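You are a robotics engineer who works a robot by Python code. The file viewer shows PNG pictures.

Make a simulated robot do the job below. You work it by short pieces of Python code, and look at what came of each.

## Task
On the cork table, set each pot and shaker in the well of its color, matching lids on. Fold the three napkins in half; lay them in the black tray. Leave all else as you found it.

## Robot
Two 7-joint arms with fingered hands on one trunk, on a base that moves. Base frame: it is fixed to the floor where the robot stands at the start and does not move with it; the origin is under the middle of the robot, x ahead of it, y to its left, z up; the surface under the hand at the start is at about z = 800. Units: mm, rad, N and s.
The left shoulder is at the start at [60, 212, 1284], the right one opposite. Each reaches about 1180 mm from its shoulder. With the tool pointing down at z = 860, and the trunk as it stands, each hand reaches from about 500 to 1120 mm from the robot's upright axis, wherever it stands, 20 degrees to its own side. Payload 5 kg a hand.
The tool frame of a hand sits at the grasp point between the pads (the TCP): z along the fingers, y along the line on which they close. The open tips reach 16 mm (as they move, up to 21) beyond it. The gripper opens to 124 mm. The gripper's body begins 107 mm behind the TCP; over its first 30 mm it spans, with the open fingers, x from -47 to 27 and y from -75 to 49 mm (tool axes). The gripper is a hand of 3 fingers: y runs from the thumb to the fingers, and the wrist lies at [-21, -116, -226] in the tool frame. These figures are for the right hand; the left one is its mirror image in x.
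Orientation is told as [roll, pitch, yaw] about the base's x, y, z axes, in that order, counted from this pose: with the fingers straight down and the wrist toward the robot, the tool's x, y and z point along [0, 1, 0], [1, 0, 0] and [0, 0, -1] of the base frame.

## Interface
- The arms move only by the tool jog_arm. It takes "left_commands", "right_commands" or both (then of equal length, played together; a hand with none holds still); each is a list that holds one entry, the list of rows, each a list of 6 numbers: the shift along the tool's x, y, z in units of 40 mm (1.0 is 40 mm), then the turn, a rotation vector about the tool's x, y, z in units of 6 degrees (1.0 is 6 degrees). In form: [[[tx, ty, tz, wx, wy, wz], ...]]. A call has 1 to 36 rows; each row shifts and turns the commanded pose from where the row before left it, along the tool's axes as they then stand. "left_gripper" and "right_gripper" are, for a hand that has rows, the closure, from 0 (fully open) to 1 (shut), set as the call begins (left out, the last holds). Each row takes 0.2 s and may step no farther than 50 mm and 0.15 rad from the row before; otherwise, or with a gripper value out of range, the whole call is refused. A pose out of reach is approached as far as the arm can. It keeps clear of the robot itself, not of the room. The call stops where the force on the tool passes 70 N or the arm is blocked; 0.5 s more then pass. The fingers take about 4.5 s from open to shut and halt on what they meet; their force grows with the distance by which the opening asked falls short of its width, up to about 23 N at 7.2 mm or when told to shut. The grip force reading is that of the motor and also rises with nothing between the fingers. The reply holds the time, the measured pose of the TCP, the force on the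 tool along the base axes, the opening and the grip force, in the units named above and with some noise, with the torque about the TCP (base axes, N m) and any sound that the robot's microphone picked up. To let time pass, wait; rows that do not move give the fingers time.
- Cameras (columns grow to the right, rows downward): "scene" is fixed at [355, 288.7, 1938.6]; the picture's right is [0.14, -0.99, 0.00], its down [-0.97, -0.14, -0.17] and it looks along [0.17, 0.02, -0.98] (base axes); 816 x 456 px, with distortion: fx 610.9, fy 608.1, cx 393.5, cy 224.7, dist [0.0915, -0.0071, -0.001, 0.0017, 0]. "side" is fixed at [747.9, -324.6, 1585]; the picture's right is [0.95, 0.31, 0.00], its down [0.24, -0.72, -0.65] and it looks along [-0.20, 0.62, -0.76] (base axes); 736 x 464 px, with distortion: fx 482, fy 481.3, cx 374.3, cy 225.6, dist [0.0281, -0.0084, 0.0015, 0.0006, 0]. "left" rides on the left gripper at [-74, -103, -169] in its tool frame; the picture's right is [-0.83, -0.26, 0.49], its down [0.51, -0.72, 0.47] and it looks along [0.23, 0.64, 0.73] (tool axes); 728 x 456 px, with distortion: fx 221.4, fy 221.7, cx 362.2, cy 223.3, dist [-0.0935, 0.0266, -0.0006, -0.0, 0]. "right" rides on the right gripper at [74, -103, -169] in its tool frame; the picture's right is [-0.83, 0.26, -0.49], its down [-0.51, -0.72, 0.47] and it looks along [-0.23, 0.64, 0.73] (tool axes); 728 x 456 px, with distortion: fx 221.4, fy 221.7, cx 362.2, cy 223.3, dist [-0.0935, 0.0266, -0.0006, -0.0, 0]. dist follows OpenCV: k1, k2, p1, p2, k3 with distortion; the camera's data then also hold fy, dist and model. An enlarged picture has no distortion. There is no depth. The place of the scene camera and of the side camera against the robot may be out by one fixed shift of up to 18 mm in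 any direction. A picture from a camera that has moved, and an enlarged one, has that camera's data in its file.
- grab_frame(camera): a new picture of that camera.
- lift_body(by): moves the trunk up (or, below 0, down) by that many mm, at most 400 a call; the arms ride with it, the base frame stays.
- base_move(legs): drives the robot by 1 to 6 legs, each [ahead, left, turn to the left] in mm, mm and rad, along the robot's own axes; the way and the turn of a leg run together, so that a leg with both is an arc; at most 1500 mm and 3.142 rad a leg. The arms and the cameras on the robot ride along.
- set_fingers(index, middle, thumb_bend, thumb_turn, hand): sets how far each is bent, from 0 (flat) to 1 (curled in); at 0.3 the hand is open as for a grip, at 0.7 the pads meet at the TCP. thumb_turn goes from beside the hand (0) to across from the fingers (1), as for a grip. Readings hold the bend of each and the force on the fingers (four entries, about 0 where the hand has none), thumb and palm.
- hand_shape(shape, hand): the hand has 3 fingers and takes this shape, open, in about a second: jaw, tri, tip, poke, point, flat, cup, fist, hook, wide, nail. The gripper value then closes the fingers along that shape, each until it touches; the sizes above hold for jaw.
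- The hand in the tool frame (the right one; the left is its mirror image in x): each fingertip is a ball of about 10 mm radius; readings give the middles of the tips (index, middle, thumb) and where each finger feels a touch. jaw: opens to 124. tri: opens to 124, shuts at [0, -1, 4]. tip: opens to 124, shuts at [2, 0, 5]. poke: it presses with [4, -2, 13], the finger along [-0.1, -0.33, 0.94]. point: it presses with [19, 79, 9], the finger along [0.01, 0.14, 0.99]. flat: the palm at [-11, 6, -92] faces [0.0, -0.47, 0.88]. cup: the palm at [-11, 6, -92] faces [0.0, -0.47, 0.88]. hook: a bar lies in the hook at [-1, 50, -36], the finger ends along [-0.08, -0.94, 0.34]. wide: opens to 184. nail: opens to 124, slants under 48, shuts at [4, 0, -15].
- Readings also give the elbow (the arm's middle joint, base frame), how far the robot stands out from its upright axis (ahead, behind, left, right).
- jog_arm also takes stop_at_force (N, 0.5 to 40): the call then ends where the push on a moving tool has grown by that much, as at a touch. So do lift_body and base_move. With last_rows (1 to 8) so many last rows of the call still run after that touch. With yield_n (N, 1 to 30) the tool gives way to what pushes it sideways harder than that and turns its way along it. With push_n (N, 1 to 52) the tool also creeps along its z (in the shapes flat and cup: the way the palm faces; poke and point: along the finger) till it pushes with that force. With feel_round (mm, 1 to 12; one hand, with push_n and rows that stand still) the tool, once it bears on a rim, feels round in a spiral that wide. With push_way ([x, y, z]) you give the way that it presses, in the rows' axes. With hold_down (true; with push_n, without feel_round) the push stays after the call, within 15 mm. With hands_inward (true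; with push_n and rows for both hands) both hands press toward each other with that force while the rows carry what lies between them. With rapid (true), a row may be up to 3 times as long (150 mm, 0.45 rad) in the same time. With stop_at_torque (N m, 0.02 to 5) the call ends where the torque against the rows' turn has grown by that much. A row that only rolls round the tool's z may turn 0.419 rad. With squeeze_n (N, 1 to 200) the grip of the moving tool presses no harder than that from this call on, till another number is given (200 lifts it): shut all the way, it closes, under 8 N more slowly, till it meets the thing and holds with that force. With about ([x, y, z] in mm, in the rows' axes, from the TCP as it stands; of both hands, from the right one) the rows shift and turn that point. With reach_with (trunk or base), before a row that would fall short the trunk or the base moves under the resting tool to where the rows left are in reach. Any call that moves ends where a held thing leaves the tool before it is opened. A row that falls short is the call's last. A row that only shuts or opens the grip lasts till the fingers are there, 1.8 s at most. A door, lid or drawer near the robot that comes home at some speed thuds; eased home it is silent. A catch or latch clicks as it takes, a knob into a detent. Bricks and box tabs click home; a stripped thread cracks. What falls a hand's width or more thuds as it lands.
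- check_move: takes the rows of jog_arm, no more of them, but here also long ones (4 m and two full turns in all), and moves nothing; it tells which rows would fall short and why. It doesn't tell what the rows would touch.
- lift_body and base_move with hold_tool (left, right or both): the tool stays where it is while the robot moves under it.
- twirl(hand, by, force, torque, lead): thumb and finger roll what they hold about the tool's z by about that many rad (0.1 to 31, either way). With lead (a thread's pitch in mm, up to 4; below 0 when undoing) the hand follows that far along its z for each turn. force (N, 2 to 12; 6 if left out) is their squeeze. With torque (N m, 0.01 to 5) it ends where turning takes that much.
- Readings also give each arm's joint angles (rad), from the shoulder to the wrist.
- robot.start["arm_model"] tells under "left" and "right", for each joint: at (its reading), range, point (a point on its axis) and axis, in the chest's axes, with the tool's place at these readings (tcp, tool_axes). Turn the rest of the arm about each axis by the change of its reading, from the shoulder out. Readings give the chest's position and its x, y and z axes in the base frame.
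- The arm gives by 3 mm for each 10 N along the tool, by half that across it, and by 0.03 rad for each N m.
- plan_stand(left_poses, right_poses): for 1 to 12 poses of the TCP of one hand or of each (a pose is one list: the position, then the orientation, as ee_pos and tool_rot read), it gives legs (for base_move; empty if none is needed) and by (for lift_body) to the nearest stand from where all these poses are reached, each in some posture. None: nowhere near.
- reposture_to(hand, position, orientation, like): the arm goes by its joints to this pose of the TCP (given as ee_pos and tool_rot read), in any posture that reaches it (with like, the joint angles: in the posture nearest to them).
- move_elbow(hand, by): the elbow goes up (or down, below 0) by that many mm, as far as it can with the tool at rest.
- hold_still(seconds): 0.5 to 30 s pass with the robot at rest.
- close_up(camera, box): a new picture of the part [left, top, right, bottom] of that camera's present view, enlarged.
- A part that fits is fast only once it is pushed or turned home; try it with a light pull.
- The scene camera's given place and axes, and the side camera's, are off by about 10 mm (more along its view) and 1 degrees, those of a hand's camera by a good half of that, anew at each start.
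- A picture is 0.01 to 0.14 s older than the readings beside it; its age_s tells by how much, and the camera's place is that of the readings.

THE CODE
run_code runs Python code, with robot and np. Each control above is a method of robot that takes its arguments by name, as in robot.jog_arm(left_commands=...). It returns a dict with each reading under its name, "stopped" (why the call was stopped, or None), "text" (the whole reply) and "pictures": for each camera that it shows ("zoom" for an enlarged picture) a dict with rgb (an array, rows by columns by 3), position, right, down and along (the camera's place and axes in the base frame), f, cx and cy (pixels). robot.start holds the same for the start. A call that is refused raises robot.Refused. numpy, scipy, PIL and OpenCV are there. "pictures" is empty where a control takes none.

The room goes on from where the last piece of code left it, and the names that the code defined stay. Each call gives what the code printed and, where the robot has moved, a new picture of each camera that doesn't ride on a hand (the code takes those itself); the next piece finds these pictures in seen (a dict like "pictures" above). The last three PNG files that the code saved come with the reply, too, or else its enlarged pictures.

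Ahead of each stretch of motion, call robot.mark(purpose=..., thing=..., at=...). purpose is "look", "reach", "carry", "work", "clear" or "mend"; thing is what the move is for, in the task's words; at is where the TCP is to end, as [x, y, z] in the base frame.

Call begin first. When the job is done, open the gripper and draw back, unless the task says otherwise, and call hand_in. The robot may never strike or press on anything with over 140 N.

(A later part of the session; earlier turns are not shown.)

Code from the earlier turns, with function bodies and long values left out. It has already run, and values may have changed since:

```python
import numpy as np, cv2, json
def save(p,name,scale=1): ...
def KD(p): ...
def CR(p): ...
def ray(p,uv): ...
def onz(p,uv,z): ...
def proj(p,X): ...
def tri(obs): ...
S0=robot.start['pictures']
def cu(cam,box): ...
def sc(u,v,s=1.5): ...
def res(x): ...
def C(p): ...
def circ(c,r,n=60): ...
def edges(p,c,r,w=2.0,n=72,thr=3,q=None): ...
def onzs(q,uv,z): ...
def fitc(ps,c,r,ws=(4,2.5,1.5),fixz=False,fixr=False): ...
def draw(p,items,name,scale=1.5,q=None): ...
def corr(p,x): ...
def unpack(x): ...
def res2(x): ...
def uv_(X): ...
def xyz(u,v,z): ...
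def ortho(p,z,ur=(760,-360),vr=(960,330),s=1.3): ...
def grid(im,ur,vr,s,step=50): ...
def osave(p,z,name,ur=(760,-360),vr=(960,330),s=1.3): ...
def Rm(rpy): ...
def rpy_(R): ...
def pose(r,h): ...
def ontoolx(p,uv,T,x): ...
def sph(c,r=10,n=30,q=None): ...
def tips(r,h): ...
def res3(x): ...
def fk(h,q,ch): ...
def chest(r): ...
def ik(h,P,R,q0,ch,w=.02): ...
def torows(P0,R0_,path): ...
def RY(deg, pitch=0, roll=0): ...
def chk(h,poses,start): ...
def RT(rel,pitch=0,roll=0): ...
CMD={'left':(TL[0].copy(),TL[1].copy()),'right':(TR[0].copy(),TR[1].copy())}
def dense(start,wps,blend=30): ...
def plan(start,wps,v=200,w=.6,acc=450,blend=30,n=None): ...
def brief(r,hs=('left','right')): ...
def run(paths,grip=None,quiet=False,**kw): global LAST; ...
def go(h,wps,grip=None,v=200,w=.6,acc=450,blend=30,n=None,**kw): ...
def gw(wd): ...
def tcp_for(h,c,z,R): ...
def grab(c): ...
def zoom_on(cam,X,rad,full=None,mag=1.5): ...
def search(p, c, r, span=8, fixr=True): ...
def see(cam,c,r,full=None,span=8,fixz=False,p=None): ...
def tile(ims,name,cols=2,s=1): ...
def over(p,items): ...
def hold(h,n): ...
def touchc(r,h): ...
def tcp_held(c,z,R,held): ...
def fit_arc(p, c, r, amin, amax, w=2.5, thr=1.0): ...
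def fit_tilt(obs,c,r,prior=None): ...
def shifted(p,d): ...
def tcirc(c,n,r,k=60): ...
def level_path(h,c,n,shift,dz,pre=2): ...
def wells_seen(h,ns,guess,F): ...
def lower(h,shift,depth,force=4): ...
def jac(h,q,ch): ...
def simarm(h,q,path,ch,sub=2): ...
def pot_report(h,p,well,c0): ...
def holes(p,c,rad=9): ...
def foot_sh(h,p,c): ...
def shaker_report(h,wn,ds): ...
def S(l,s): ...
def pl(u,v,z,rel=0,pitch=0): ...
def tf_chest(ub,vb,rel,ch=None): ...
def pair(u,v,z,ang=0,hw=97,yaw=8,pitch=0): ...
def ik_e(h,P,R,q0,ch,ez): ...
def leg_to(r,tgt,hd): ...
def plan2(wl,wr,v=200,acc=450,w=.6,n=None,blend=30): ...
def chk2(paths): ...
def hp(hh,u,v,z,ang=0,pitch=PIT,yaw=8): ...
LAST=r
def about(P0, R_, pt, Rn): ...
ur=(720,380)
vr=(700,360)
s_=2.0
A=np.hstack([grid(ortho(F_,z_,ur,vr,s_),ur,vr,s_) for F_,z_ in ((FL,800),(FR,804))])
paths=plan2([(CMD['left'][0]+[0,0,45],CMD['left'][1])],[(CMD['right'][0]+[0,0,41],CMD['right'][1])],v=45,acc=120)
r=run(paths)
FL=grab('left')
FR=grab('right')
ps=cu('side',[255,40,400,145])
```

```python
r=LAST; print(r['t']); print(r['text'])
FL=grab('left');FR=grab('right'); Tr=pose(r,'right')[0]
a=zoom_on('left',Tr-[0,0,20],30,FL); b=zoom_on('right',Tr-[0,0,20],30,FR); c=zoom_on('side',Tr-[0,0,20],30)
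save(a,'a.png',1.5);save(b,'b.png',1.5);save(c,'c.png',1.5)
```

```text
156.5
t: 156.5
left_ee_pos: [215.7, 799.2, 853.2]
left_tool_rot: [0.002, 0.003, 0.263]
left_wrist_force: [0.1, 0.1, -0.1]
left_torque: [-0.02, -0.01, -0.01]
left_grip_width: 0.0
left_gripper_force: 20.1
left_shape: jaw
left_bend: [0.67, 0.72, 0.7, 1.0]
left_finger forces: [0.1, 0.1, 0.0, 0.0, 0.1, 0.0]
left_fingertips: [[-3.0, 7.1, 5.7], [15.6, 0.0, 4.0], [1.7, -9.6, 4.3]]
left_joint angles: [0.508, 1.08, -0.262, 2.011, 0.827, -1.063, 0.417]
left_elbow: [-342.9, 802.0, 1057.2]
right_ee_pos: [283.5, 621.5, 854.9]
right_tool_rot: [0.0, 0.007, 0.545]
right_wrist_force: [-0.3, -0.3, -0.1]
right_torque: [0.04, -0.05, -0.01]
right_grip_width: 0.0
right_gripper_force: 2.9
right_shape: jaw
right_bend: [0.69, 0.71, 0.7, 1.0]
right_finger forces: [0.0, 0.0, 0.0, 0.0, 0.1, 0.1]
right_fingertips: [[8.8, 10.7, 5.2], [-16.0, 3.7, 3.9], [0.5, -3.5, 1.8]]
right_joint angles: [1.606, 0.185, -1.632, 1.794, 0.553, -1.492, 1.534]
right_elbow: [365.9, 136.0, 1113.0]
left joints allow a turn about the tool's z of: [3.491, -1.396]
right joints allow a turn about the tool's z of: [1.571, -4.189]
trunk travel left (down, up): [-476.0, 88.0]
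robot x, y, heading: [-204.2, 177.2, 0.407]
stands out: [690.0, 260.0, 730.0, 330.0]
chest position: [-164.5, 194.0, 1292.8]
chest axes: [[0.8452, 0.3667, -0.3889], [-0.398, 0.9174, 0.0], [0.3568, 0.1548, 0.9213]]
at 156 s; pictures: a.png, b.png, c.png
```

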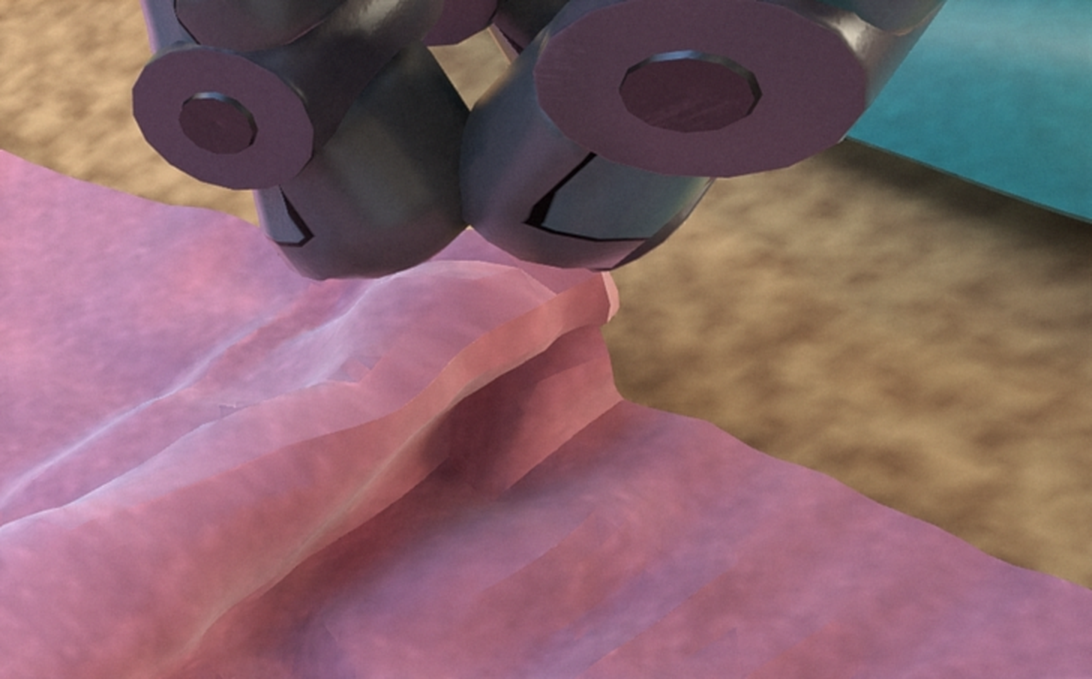

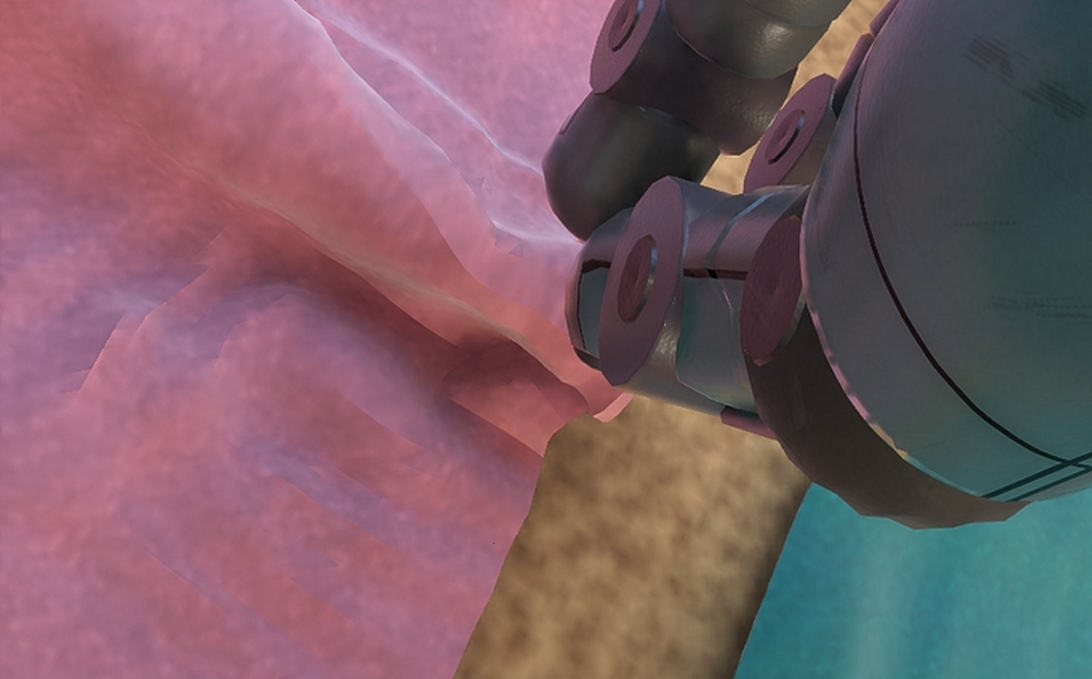

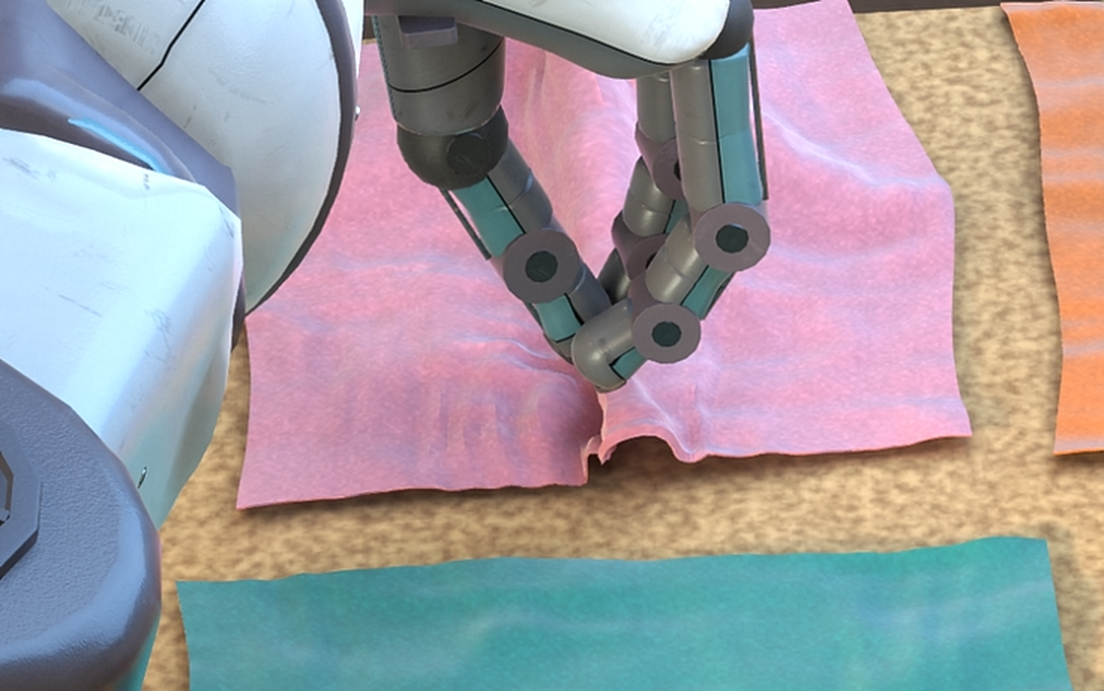

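```python
DL=xyz(4,-8.5,-5); DR=xyz(10,-11,-1.5)   # told minus world
aw=C(shifted(a,DL)); bw=C(shifted(b,DR)); cw=C(c)
for nm,o in {'edge lip':[(aw,sc(616,312)),(bw,sc(606,418))],'edge lip top':[(aw,sc(609,272)),(bw,sc(632,396))],'edge foot':[(aw,sc(622,398)),(bw,sc(545,455)),(cw,sc(582,485))],'notch':[(aw,sc(358,381)),(bw,sc(498,250))],'notch2':[(aw,sc(222,405)),(bw,sc(482,180))]}.items():
    X,e=tri(o); print(nm,uv_(X),np.round(e,1))
print('right tips (world)',uv_(tips(r,'right')-DR)); print('left tips',uv_(tips(r,'left')-DL))
a2=zoom_on('right',pose(r,'left')[0]-[0,0,20],30,FR); b2=zoom_on('left',pose(r,'left')[0]-[0,0,20],30,FL); c2=cu('scene',[30,270,230,450])
save(a2,'a.png',1.5);save(b2,'b.png',1.5);save(c2,'c.png',1.6)
```

```text
edge lip [434.7 513.6 821.6] [0.1 0.1]
edge lip top [434.5 515.7 826.8] [0. 0.]
edge foot [433.9 510.5 805.9] [1.3 1.6 1.9]
notch [461.6 520.8 829.7] [0.6 0.6]
notch2 [466.2 534.8 819.7] [0.7 0.7]
right tips (world) [[460.4 525.2 851.1]
 [434.8 521.8 852.5]
 [450.1 512.3 854.6]]
left tips [[642.2 527.4 852.5]
 [661.6 523.  854.2]
 [649.2 511.6 853.9]]
at 156 s; pictures: a.png, b.png, c.png
```

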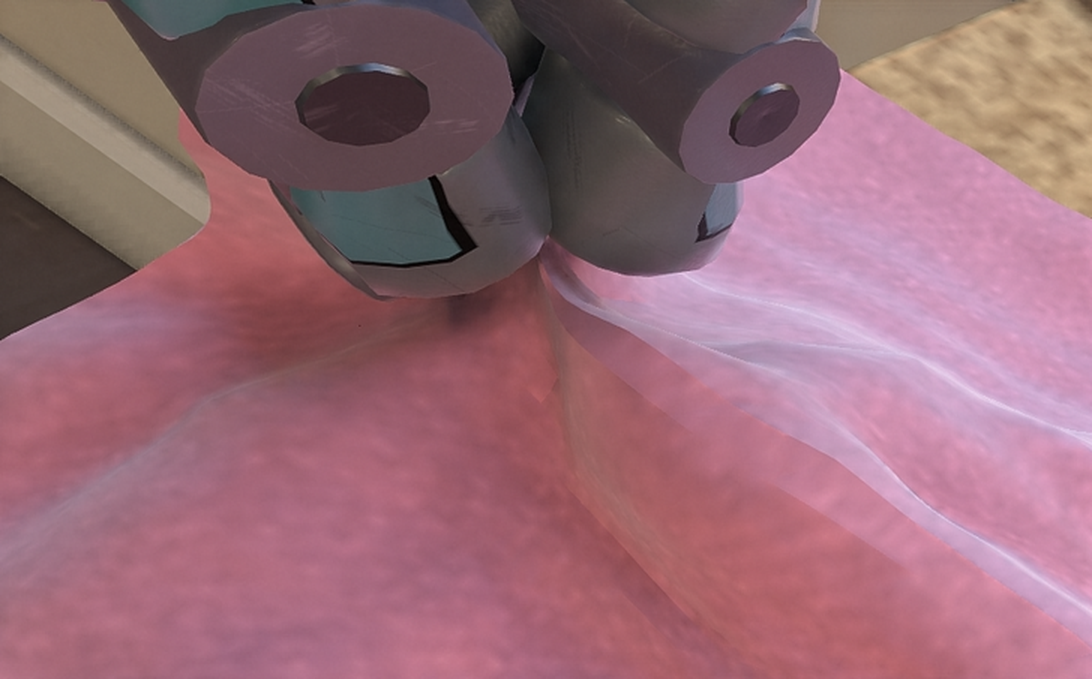

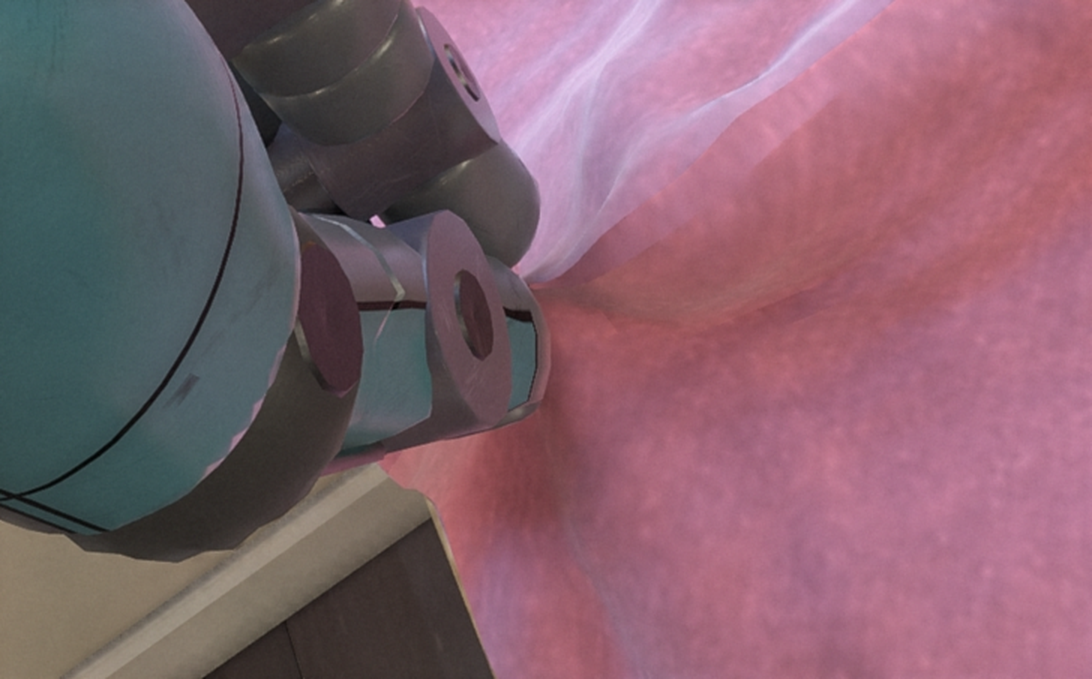

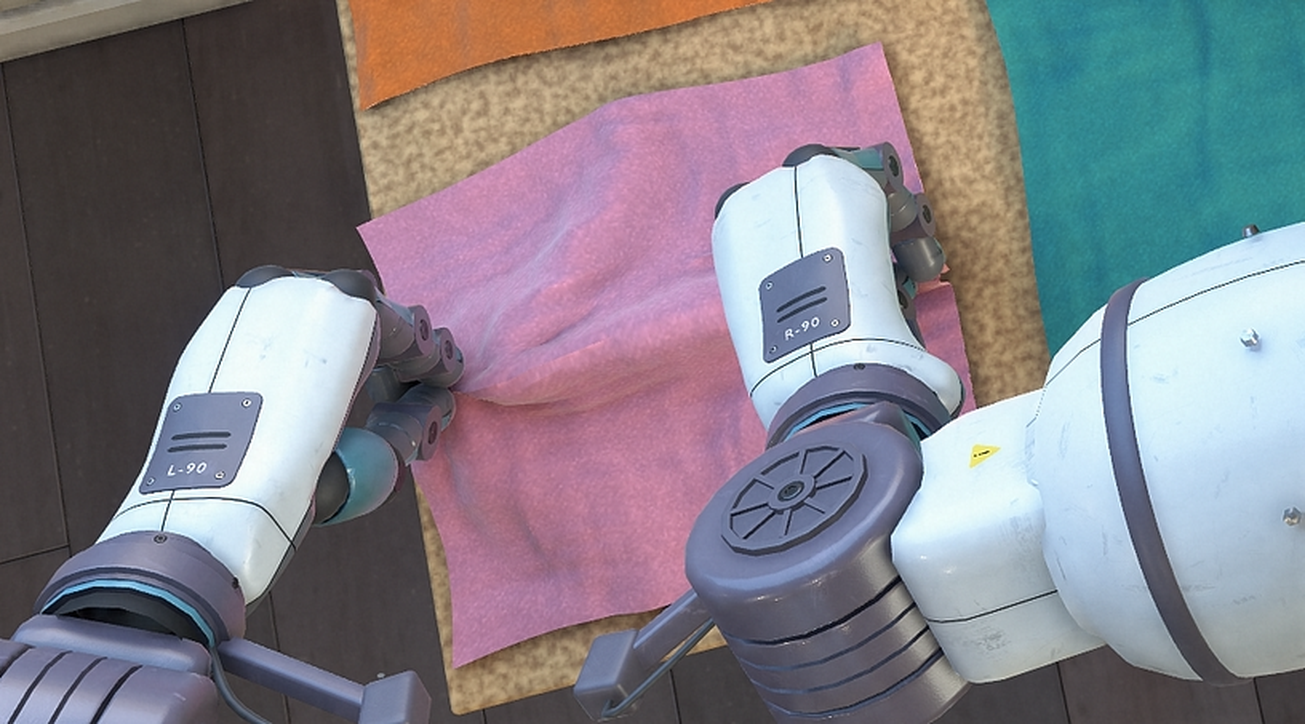

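```python
h='right'
for hh in CMD: CMD[hh]=(pose(r,hh)[0],CMD[hh][1])
R=hp('right',0,0,0,pitch=0.5)[1]; P=xyz(461,506.5,820.5)
robot.mark(purpose='mend',thing='pink napkin',at=[float(a) for a in P])
r=robot.hand_shape(shape='tip',hand=h); LAST=r
P0=CMD[h][0]; top=np.r_[P[:2],P0[2]-3]
path=plan(CMD[h],[(top,R)],n=11)+plan((top,R),[(P,R)],v=50,acc=150,n=6)
r=run({h:path},grip=gw(32)); print(r[h+'_fingertips'],r.get(h+'_touch'),r['left_gripper_force'])
FL=grab('left');FR=grab('right'); Tr=pose(r,'right')[0]
a=zoom_on('left',Tr-[0,0,5],36,FL); b=zoom_on('right',Tr-[0,0,5],36,FR); c=zoom_on('side',Tr-[0,0,5],30)
tile([a['rgb'],b['rgb'],c['rgb'],FR['rgb']],'a.png')
```

```text
t 163.3 stopped: None []
  right uvz [461.5 505.9 820.4] err [-0.8  0.2 -0.1] [-0.003, 0.0, 0.001] F [-0.3, 0.0, -0.2] w 31.2 gf 0.2 [0.1, 0.0, 0.0, 0.0, 0.0, 0.0] elbow [ -15.5  382.6 1097.2] q [1.569, 0.178, -1.669, 1.758, 0.496, -1.452, 1.552]
[[1.5, 25.6, 4.7], [-13.3, -3.4, -56.6], [-0.1, -28.0, 3.8]] None 20.2
at 163 s; pictures: scene, side, a.png
```

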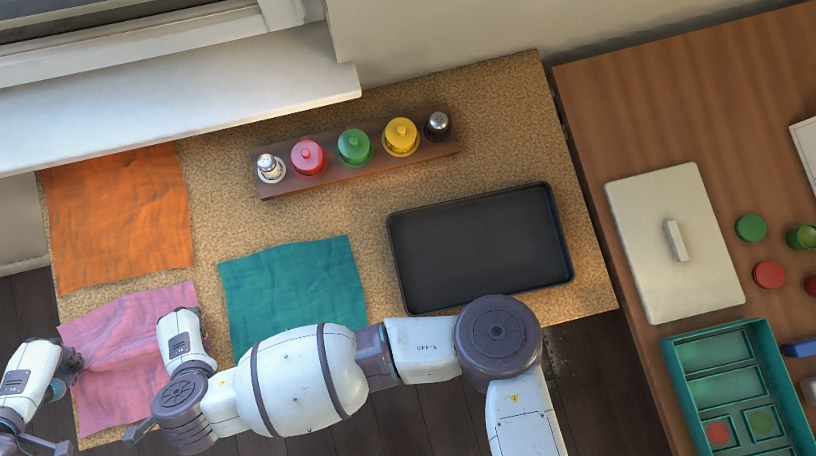

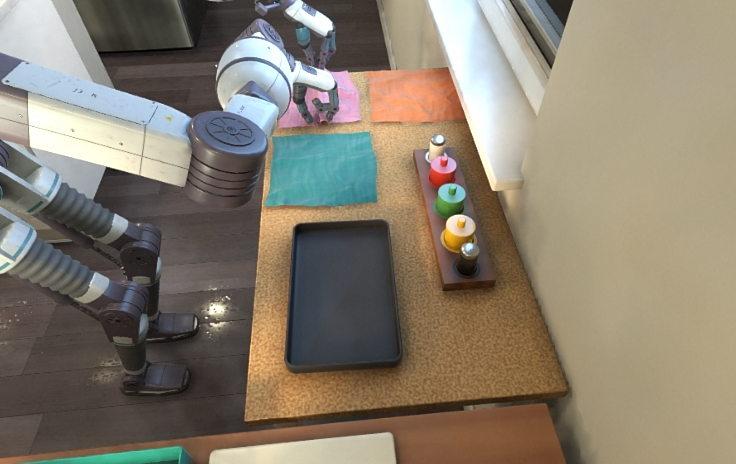

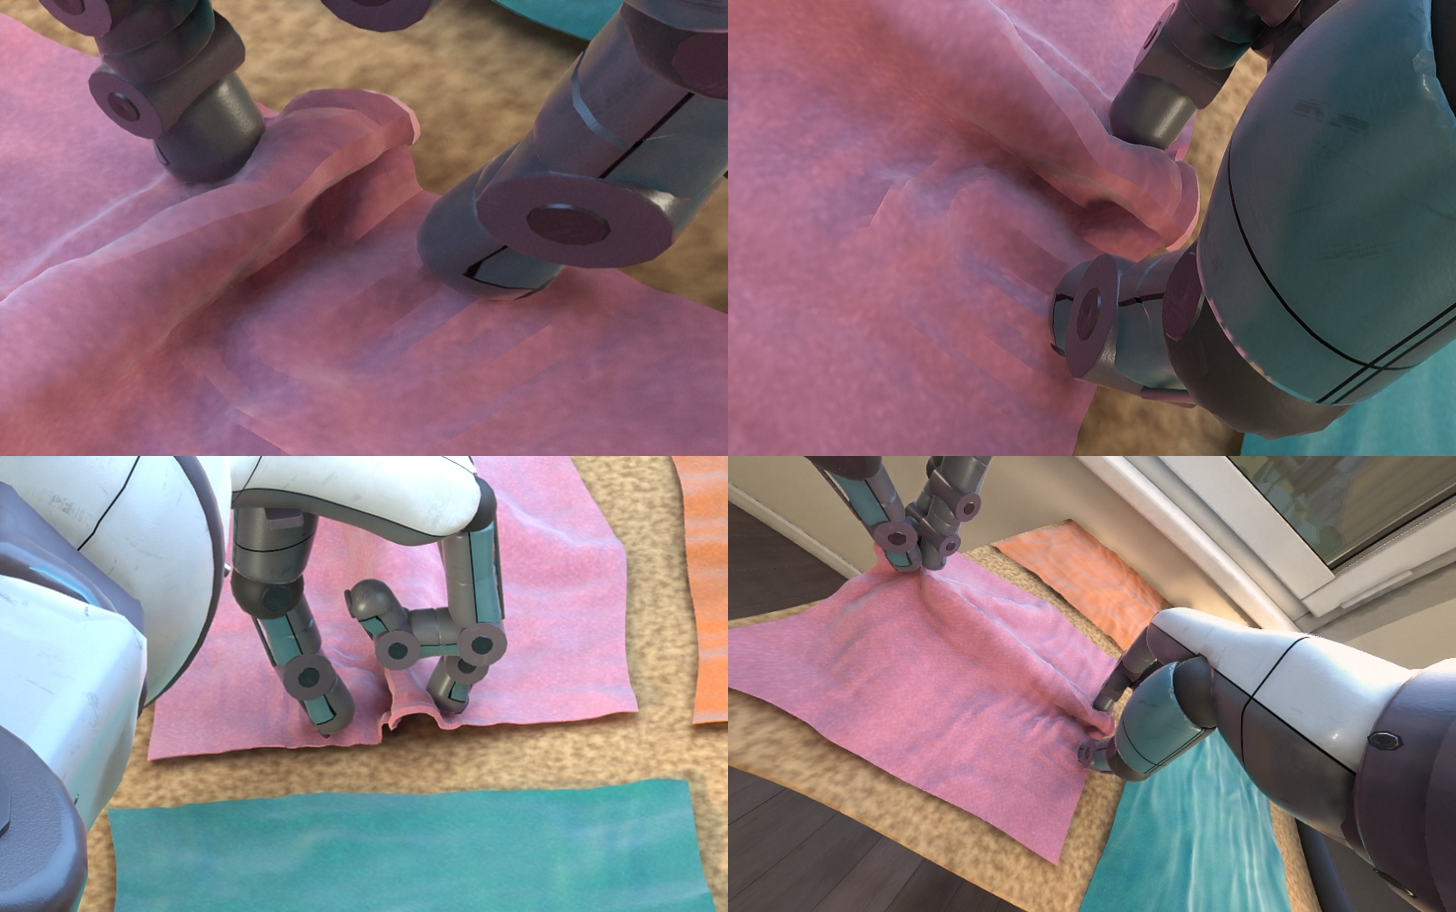

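```python
r=run({h:hold(h,5)},grip=1,squeeze_n=12); print(r[h+'_fingertips'],r.get(h+'_touch'),r[h+'_bend'],r['left_gripper_force'])
FL=grab('left');FR=grab('right'); Tr=pose(r,'right')[0]
a=zoom_on('left',Tr-[0,0,5],36,FL); b=zoom_on('right',Tr-[0,0,5],36,FR); c=zoom_on('side',Tr-[0,0,5],30)
tile([a['rgb'],b['rgb'],c['rgb'],FR['rgb']],'a.png')
```

```text
t 166.4 stopped: None []
  right uvz [461.4 506.  820.7] err [-0.7  0.2  0.2] [0.0, -0.0, 0.001] F [-0.3, 0.2, 0.4] w 0.0 gf 12.7 [0.0, 0.0, 0.1, 0.0, 0.0, 0.0] elbow [ -15.5  382.6 1097.2] q [1.569, 0.178, -1.669, 1.758, 0.496, -1.452, 1.552]
[[2.8, 8.7, 6.5], [-12.3, -4.0, -71.2], [-0.1, -9.3, 4.6]] None [0.66, 1.0, 0.7, 1.0] 19.8
at 166 s; pictures: scene, side, a.png
```

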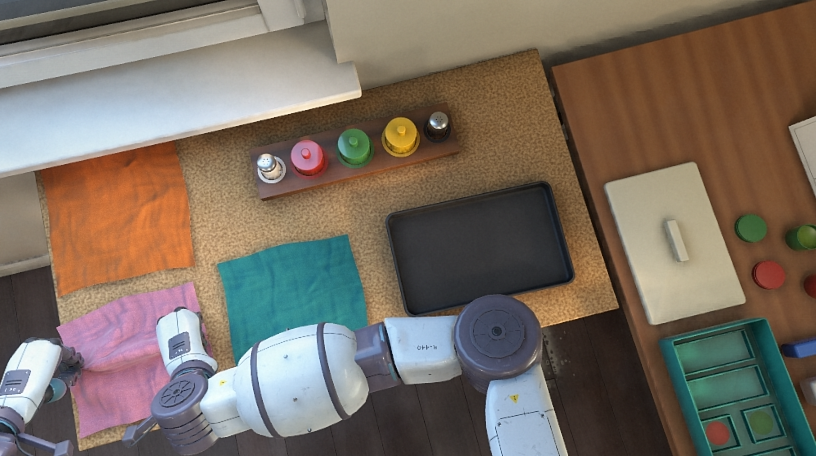

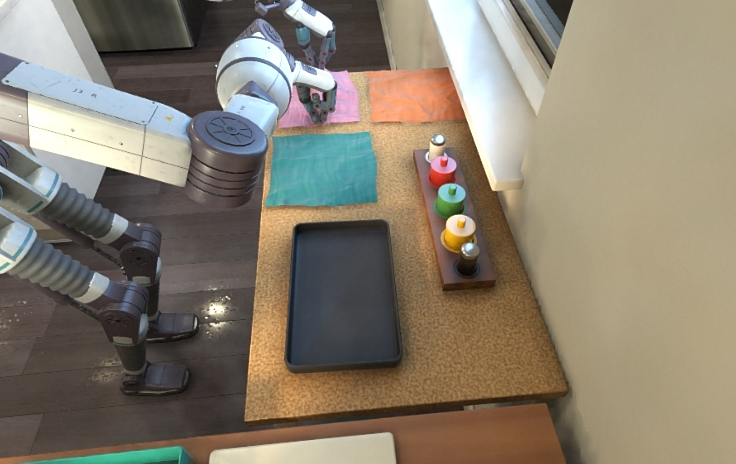

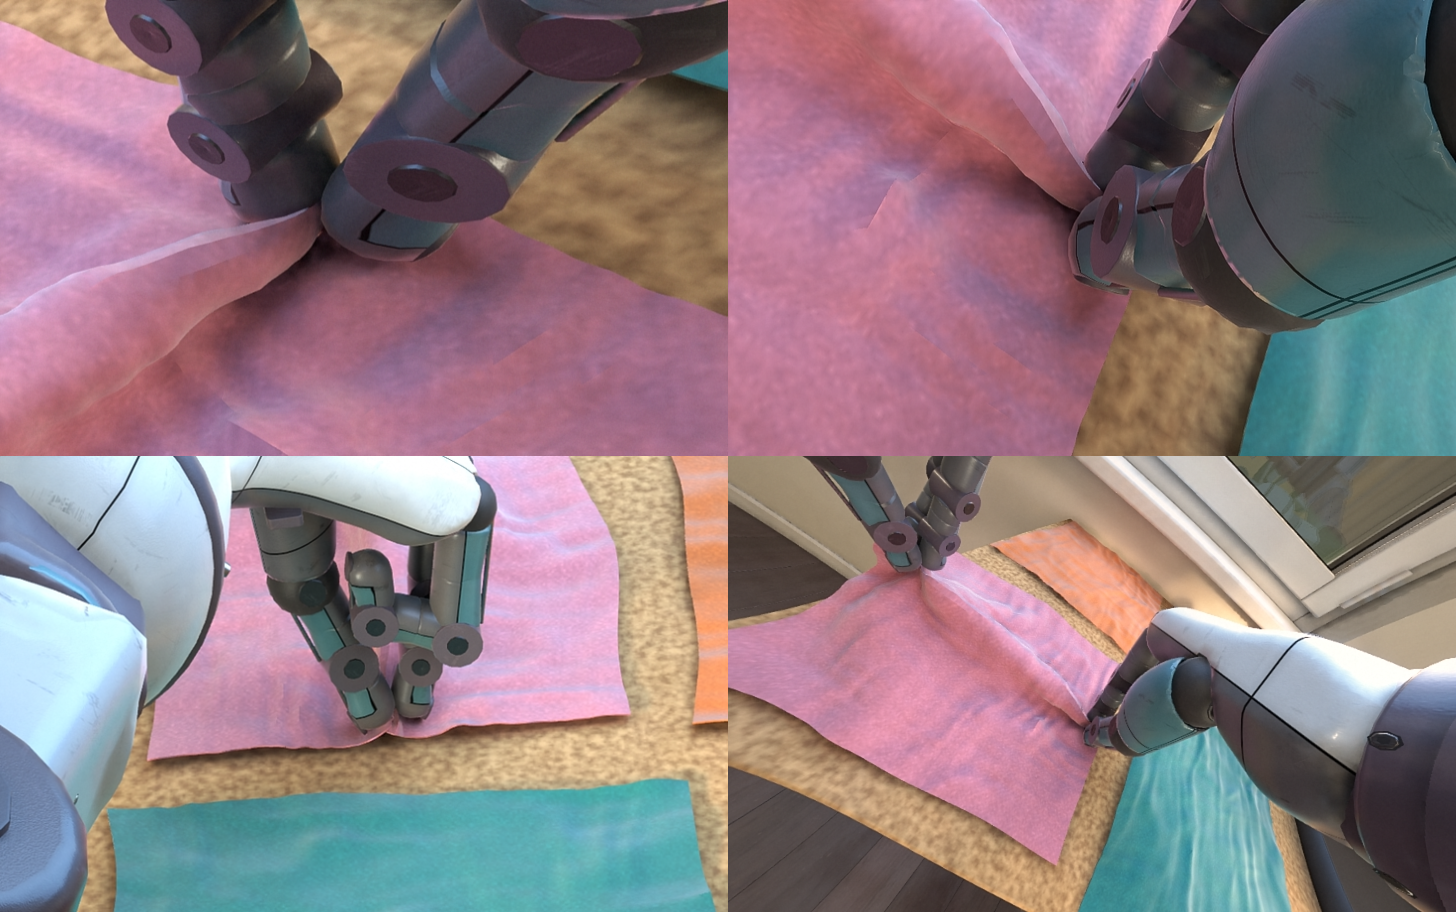

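```python
def W2(hh,u,v,z): return xyz(u,v,z)+(DL if hh=='left' else DR)
def show(name='a.png',ctr=None,rad=130):
    global FL,FR
    FL=grab('left');FR=grab('right')
    ctr=(pose(LAST,'left')[0]+pose(LAST,'right')[0])/2-[0,0,60] if ctr is None else ctr
    tile([FL['rgb'],FR['rgb'],zoom_on('side',ctr,rad,mag=1.2)['rgb'],zoom_on('scene',ctr,rad,mag=1.2)['rgb']],name)
robot.mark(purpose='work',thing='pink napkin',at=[float(a) for a in W2('right',451,517,950)])
paths=plan2([(CMD['left'][0]+[0,0,12],CMD['left'][1]),(W2('left',646,521,950),CMD['left'][1])],[(W2('right',451,517,870),CMD['right'][1]),(W2('right',451,517,950),CMD['right'][1])],v=70,acc=120,blend=2)
r=run(paths)
for hh in CMD: print(r[hh+'_fingertips'])
show()
```

```text
t 169.5 stopped: None []
  left uvz [650.  512.1 944.7] err [-0.3 -0.2 -0.3] [0.001, 0.004, -0.001] F [0.3, -0.2, -0.1] w 0.0 gf 20.0 [0.0, 0.0, 0.0, 0.1, 0.0, 0.0] elbow [ 888.8   14.5 1093.9] q [0.599, 1.148, -0.213, 2.082, 0.944, -1.189, 0.44]
  right uvz [461.2 506.  948.2] err [-0.1  0.2 -0.3] [-0.002, -0.001, 0.001] F [-0.5, -0.1, -0.1] w 0.0 gf 12.1 [0.0, 0.1, 0.1, 0.0, 0.1, 0.0] elbow [ -19.2  404.1 1158. ] q [1.695, 0.185, -1.543, 1.866, 0.653, -1.593, 1.506]
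[[-3.0, 7.1, 5.7], [15.6, 0.0, 4.0], [1.7, -9.6, 4.3]]
[[2.8, 8.7, 6.5], [-11.8, -2.5, -71.2], [-0.1, -9.3, 4.6]]
at 170 s; pictures: scene, side, a.png
```

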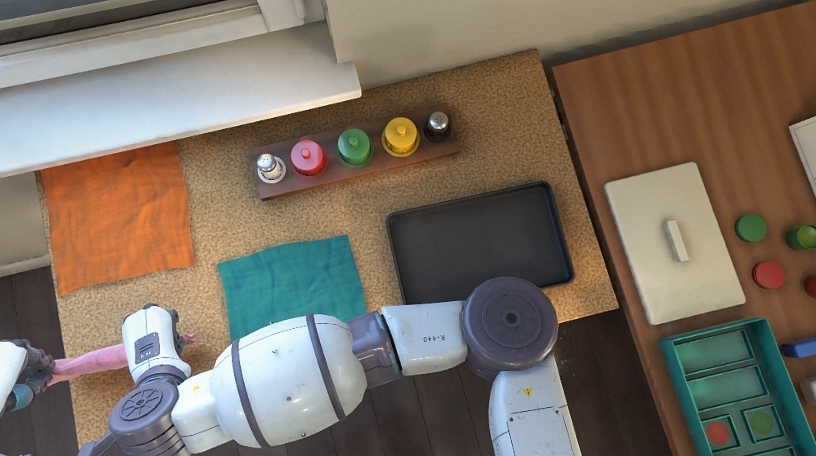

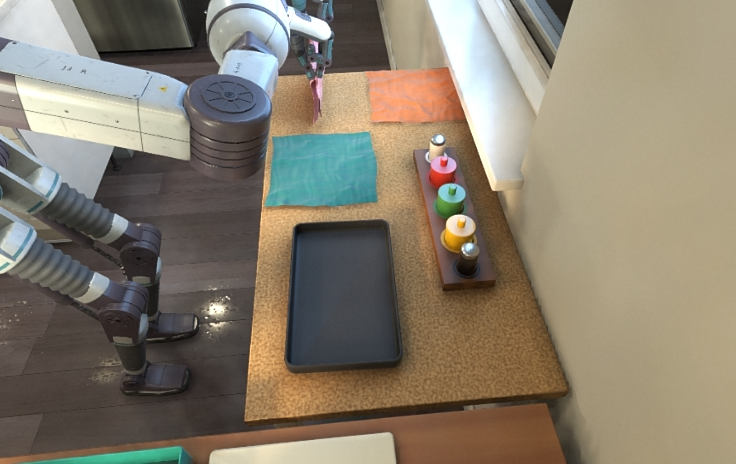

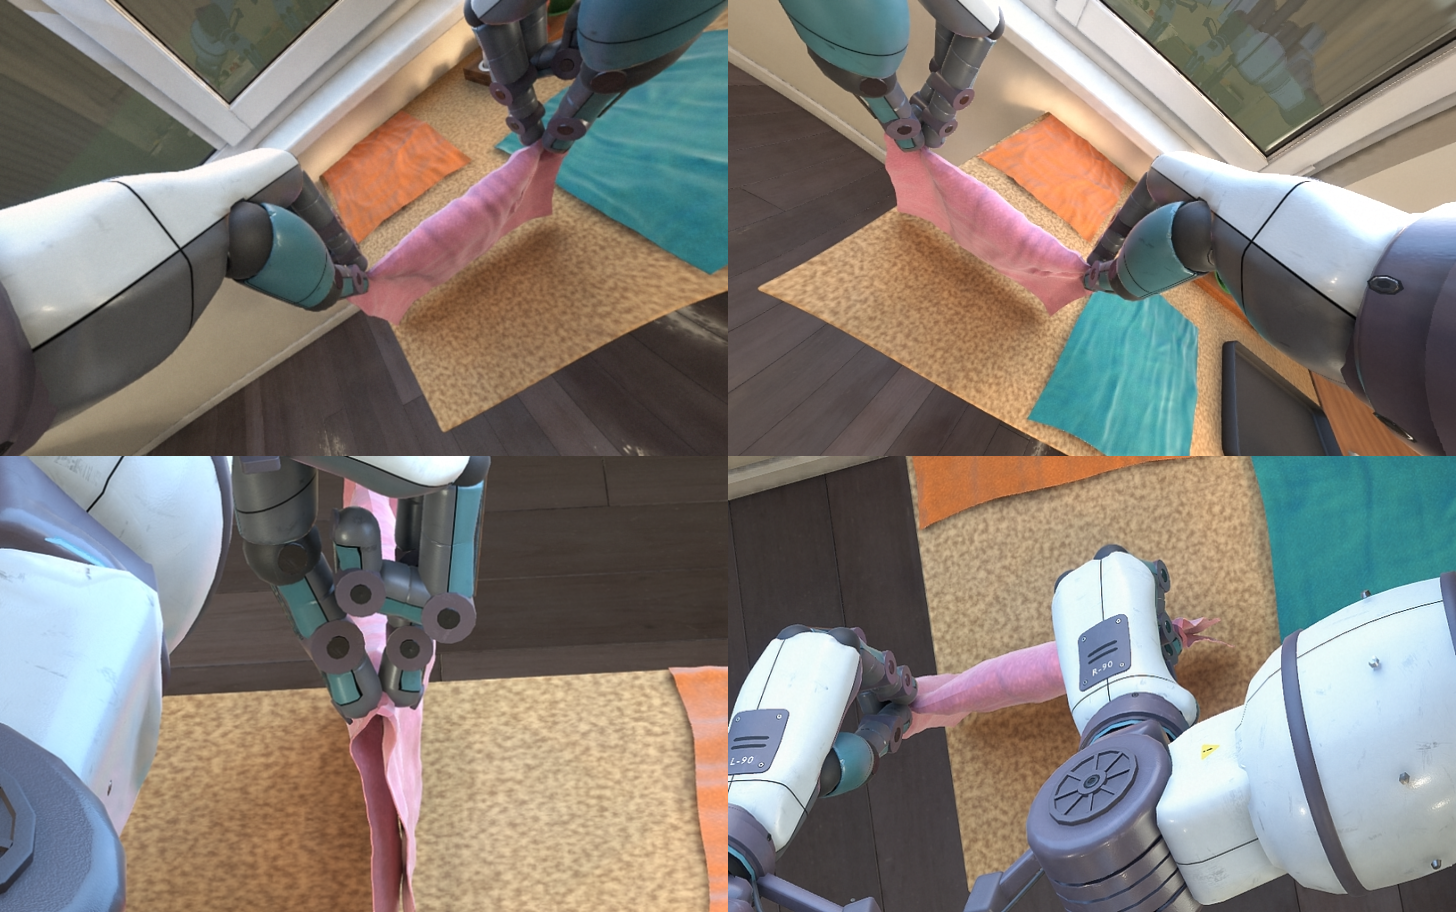

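```python
a=zoom_on('side',xyz(430,517,860),50); b=zoom_on('left',xyz(545,510,840),110,FL,mag=1.2); c=zoom_on('right',xyz(555,510,840),110,FR,mag=1.2)
save(a,'a.png',1.5);save(b,'b.png',1.7);save(c,'c.png',1.7)
```

```text
at 170 s; pictures: a.png, b.png, c.png
```

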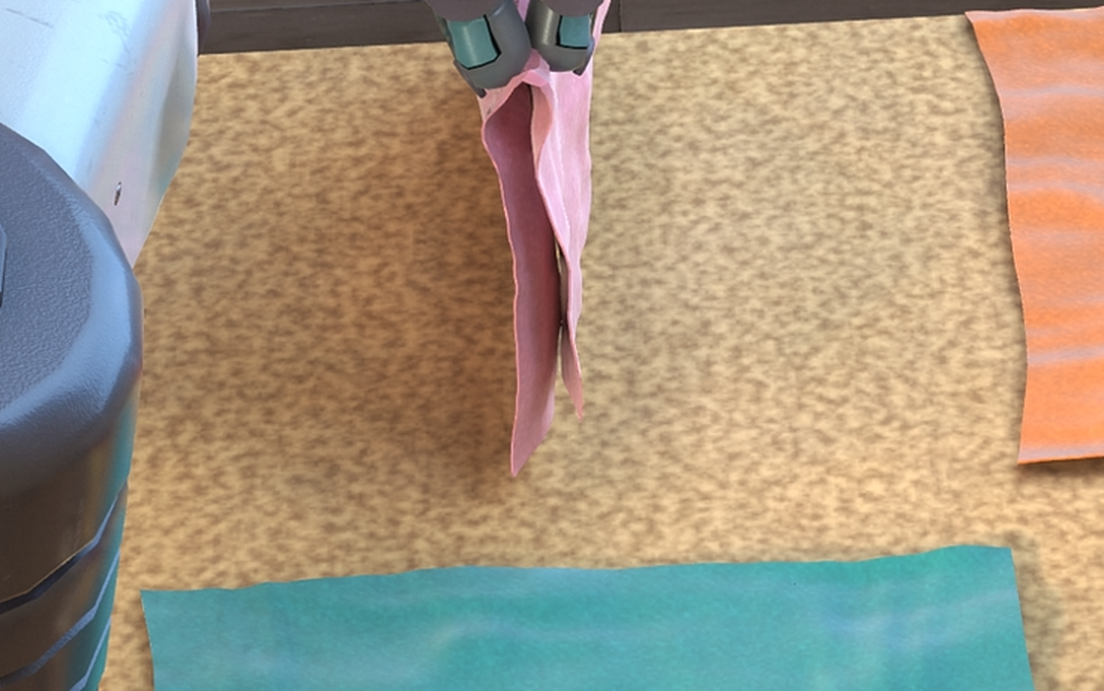

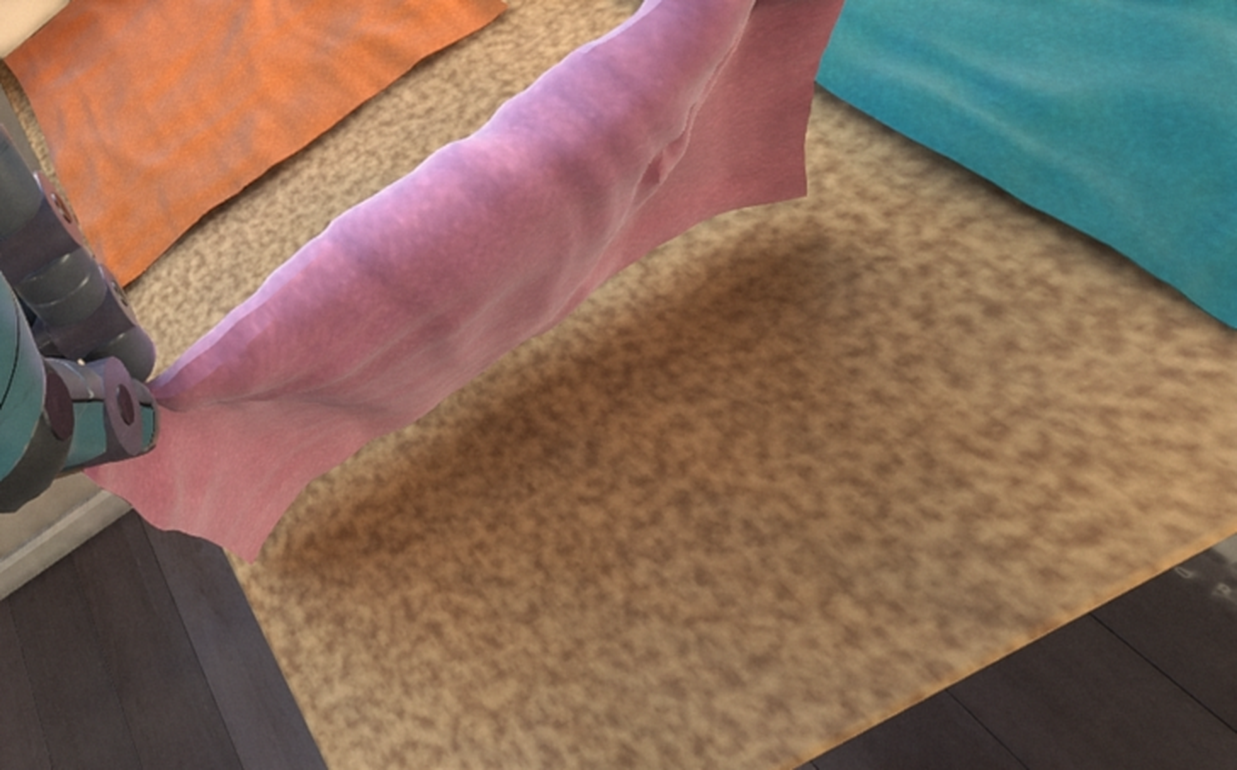

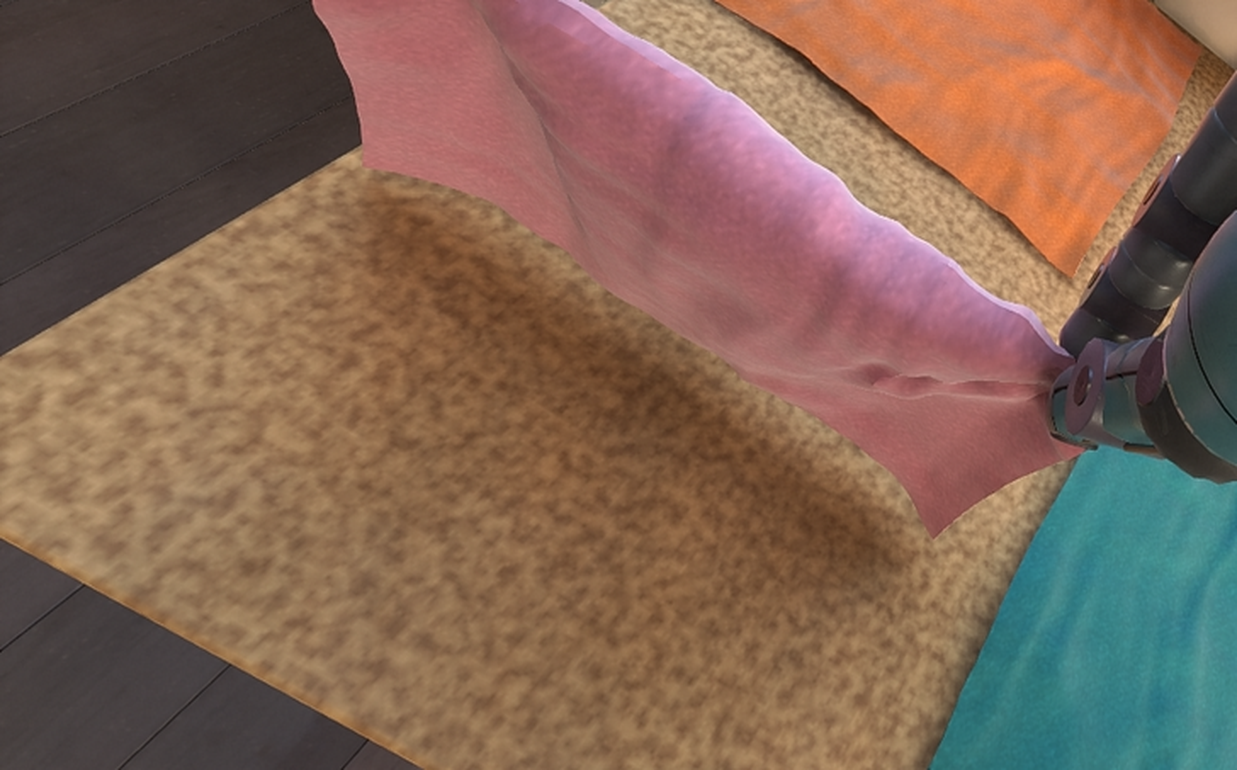

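```python
aw=C(a); bw=C(shifted(b,DL)); cw=C(shifted(c,DR))
for nm,o in {'near right':[(aw,sc(514,477)),(bw,sc(806,195,1.7)),(cw,sc(934,539,1.7))],'near left':[(bw,sc(252,564,1.7)),(cw,sc(363,166,1.7))]}.items():
    X,e=tri(o); print(nm,uv_(X),np.round(e,1))
o,d=ray(aw,sc(582,417))
for z_ in (825,830,835,840,845,850): print(uv_(o+d*(z_-o[2])/d[2]))
s1=zoom_on('scene',xyz(430,517,850),30); s2=zoom_on('scene',xyz(660,517,850),40)
save(s1,'a.png',1.3); save(s2,'b.png',1.3)
```

```text
near right [432.9 500.9 812.7] [0.9 0.7 0.9]
near left [676.4 502.3 804.5] [0.7 0.7]
[442.3 521.2 825. ]
[435.5 521.5 830. ]
[428.7 521.7 835. ]
[421.9 521.9 840. ]
[415.2 522.2 845. ]
[408.4 522.4 850. ]
at 170 s; pictures: a.png, b.png
```

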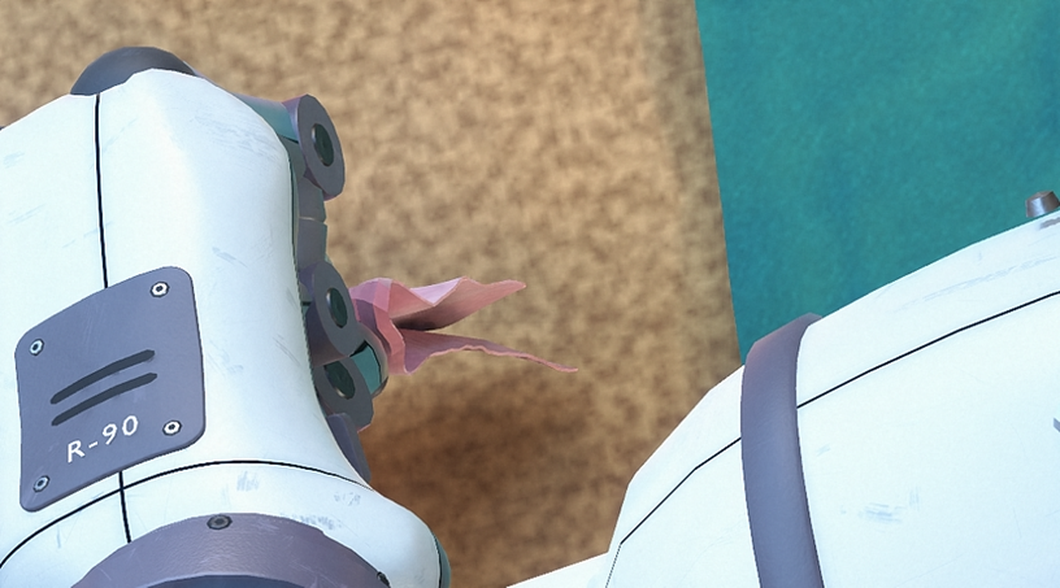

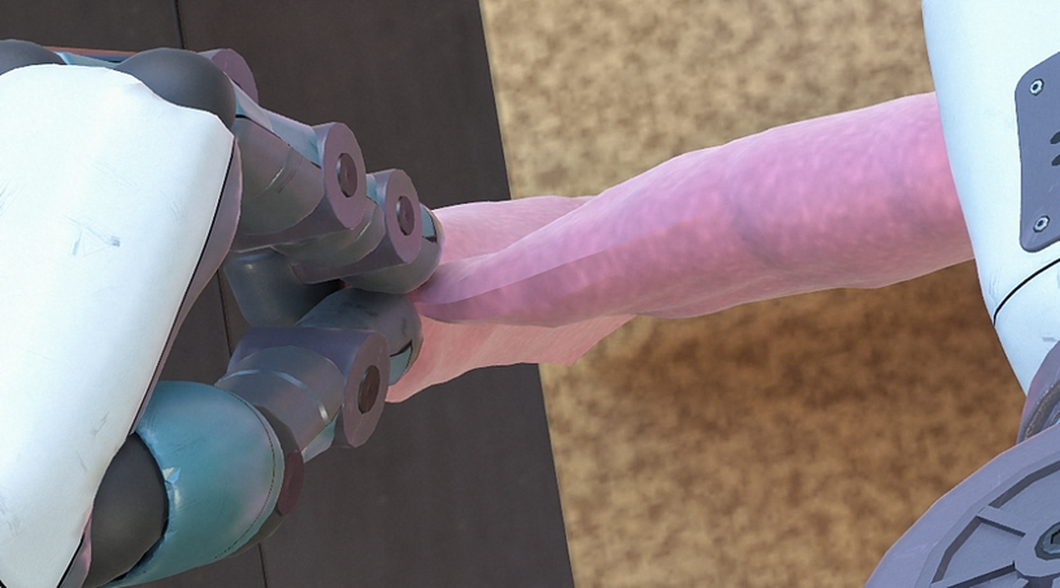

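```python
X,e=tri([(aw,sc(582,417)),(C(s1),sc(526,286,1.3))]); print('far right',uv_(X),e)
ur=(110,-280);vr=(690,410);s_=2.0
TD=cu('side',[265,205,425,385]);TD['cam']='side'
A=[grid(ortho(x,831,ur,vr,s_),ur,vr,s_) for x in (S0['scene'],TD)]
save(np.clip(np.hstack(A).astype(float)*1.5,0,255).astype('u1'),'a.png')
HWc=97.5
def hands(u,v,z,ang,dz=0):
    a=np.radians(ang); d=np.array([np.cos(a),-np.sin(a)])
    return {'left':(W2('left',u+HWc*d[0],v+HWc*d[1],z+dz),hp('left',0,0,0,ang=ang+ANG0,pitch=0)[1]),'right':(W2('right',u-HWc*d[0],v-HWc*d[1],z-dz),hp('right',0,0,0,ang=ang+ANG0,pitch=0)[1])}
ANG0=0
def go2w(wps,v=200,acc=300,n=None,blend=40):
    # one path for the middle between the hands, so that they keep their distance
    return plan2([w['left']+(blend,) for w in wps],[w['right']+(blend,) for w in wps],v=v,acc=acc,n=n)
wps=[hands(520,530,992,-1.3,2),hands(-70,622,995,-1.8,2),hands(-88,627,975,-1.8,2)]
paths=go2w(wps,v=200,acc=220,blend=30); print(len(paths['left']),chk2(paths))
print([round(np.linalg.norm(a[0]-b[0]),1) for a,b in zip(paths['left'],paths['right'])])
for hh in CMD:
    for q,pts in simarm(hh,r[hh+'_joint angles'],paths[hh]+plan(paths[hh][-1],[hands(-88,515,835,-1.8)[hh]]),chest(r))[::5]: print(hh,np.round(q,2).tolist(),uv_(pts[3]))
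```

```text
far right [437.1 521.1 828.7] [np.float64(0.3463369655611748), np.float64(0.3463369655611385)]
22 every row is in reach
[np.float64(189.3), np.float64(189.6), np.float64(190.7), np.float64(191.4), np.float64(191.3), np.float64(191.2), np.float64(191.0), np.float64(190.9), np.float64(190.8), np.float64(190.7), np.float64(190.5), np.float64(190.4), np.float64(190.3), np.float64(190.2), np.float64(190.0), np.float64(189.9), np.float64(189.8), np.float64(189.6), np.float64(189.4), np.float64(189.2), np.float64(189.1), np.float64(189.1)]
left [0.61, 1.15, -0.21, 2.09, 0.95, -1.19, 0.44] [ 887.9   16.4 1093.6]
left [0.91, 0.93, -0.42, 2.15, 0.82, -1.46, 0.55] [ 830.8  113.5 1042.2]
left [1.13, 0.57, -0.69, 2.09, 0.57, -1.68, 0.71] [693.6 238.6 993.7]
left [1.27, 0.22, -0.88, 1.85, 0.39, -1.73, 0.82] [533.6 317.9 997.8]
left [1.33, -0.01, -0.98, 1.58, 0.3, -1.66, 0.87] [ 422.5  339.  1017.8]
left [1.19, 0.04, -1.07, 1.69, 0.2, -1.63, 0.96] [443.1 294.3 959.9]
right [1.7, 0.19, -1.54, 1.87, 0.66, -1.6, 1.51] [ -21.2  404.5 1159.3]
right [1.73, 0.44, -1.48, 2.02, 0.73, -1.57, 1.43] [-136.   382.7 1183.9]
right [1.72, 0.83, -1.44, 2.12, 0.8, -1.36, 1.21] [-297.5  284.6 1204.8]
right [1.71, 1.16, -1.42, 2.03, 0.96, -1.09, 0.89] [-391.2  166.3 1233.8]
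right [1.69, 1.28, -1.42, 1.86, 1.11, -0.92, 0.6] [-416.6  112.  1244.3]
right [1.56, 1.37, -1.49, 1.97, 0.93, -0.78, 0.75] [-429.8   68.2 1236.1]
at 170 s; pictures: scene, side, a.png
```

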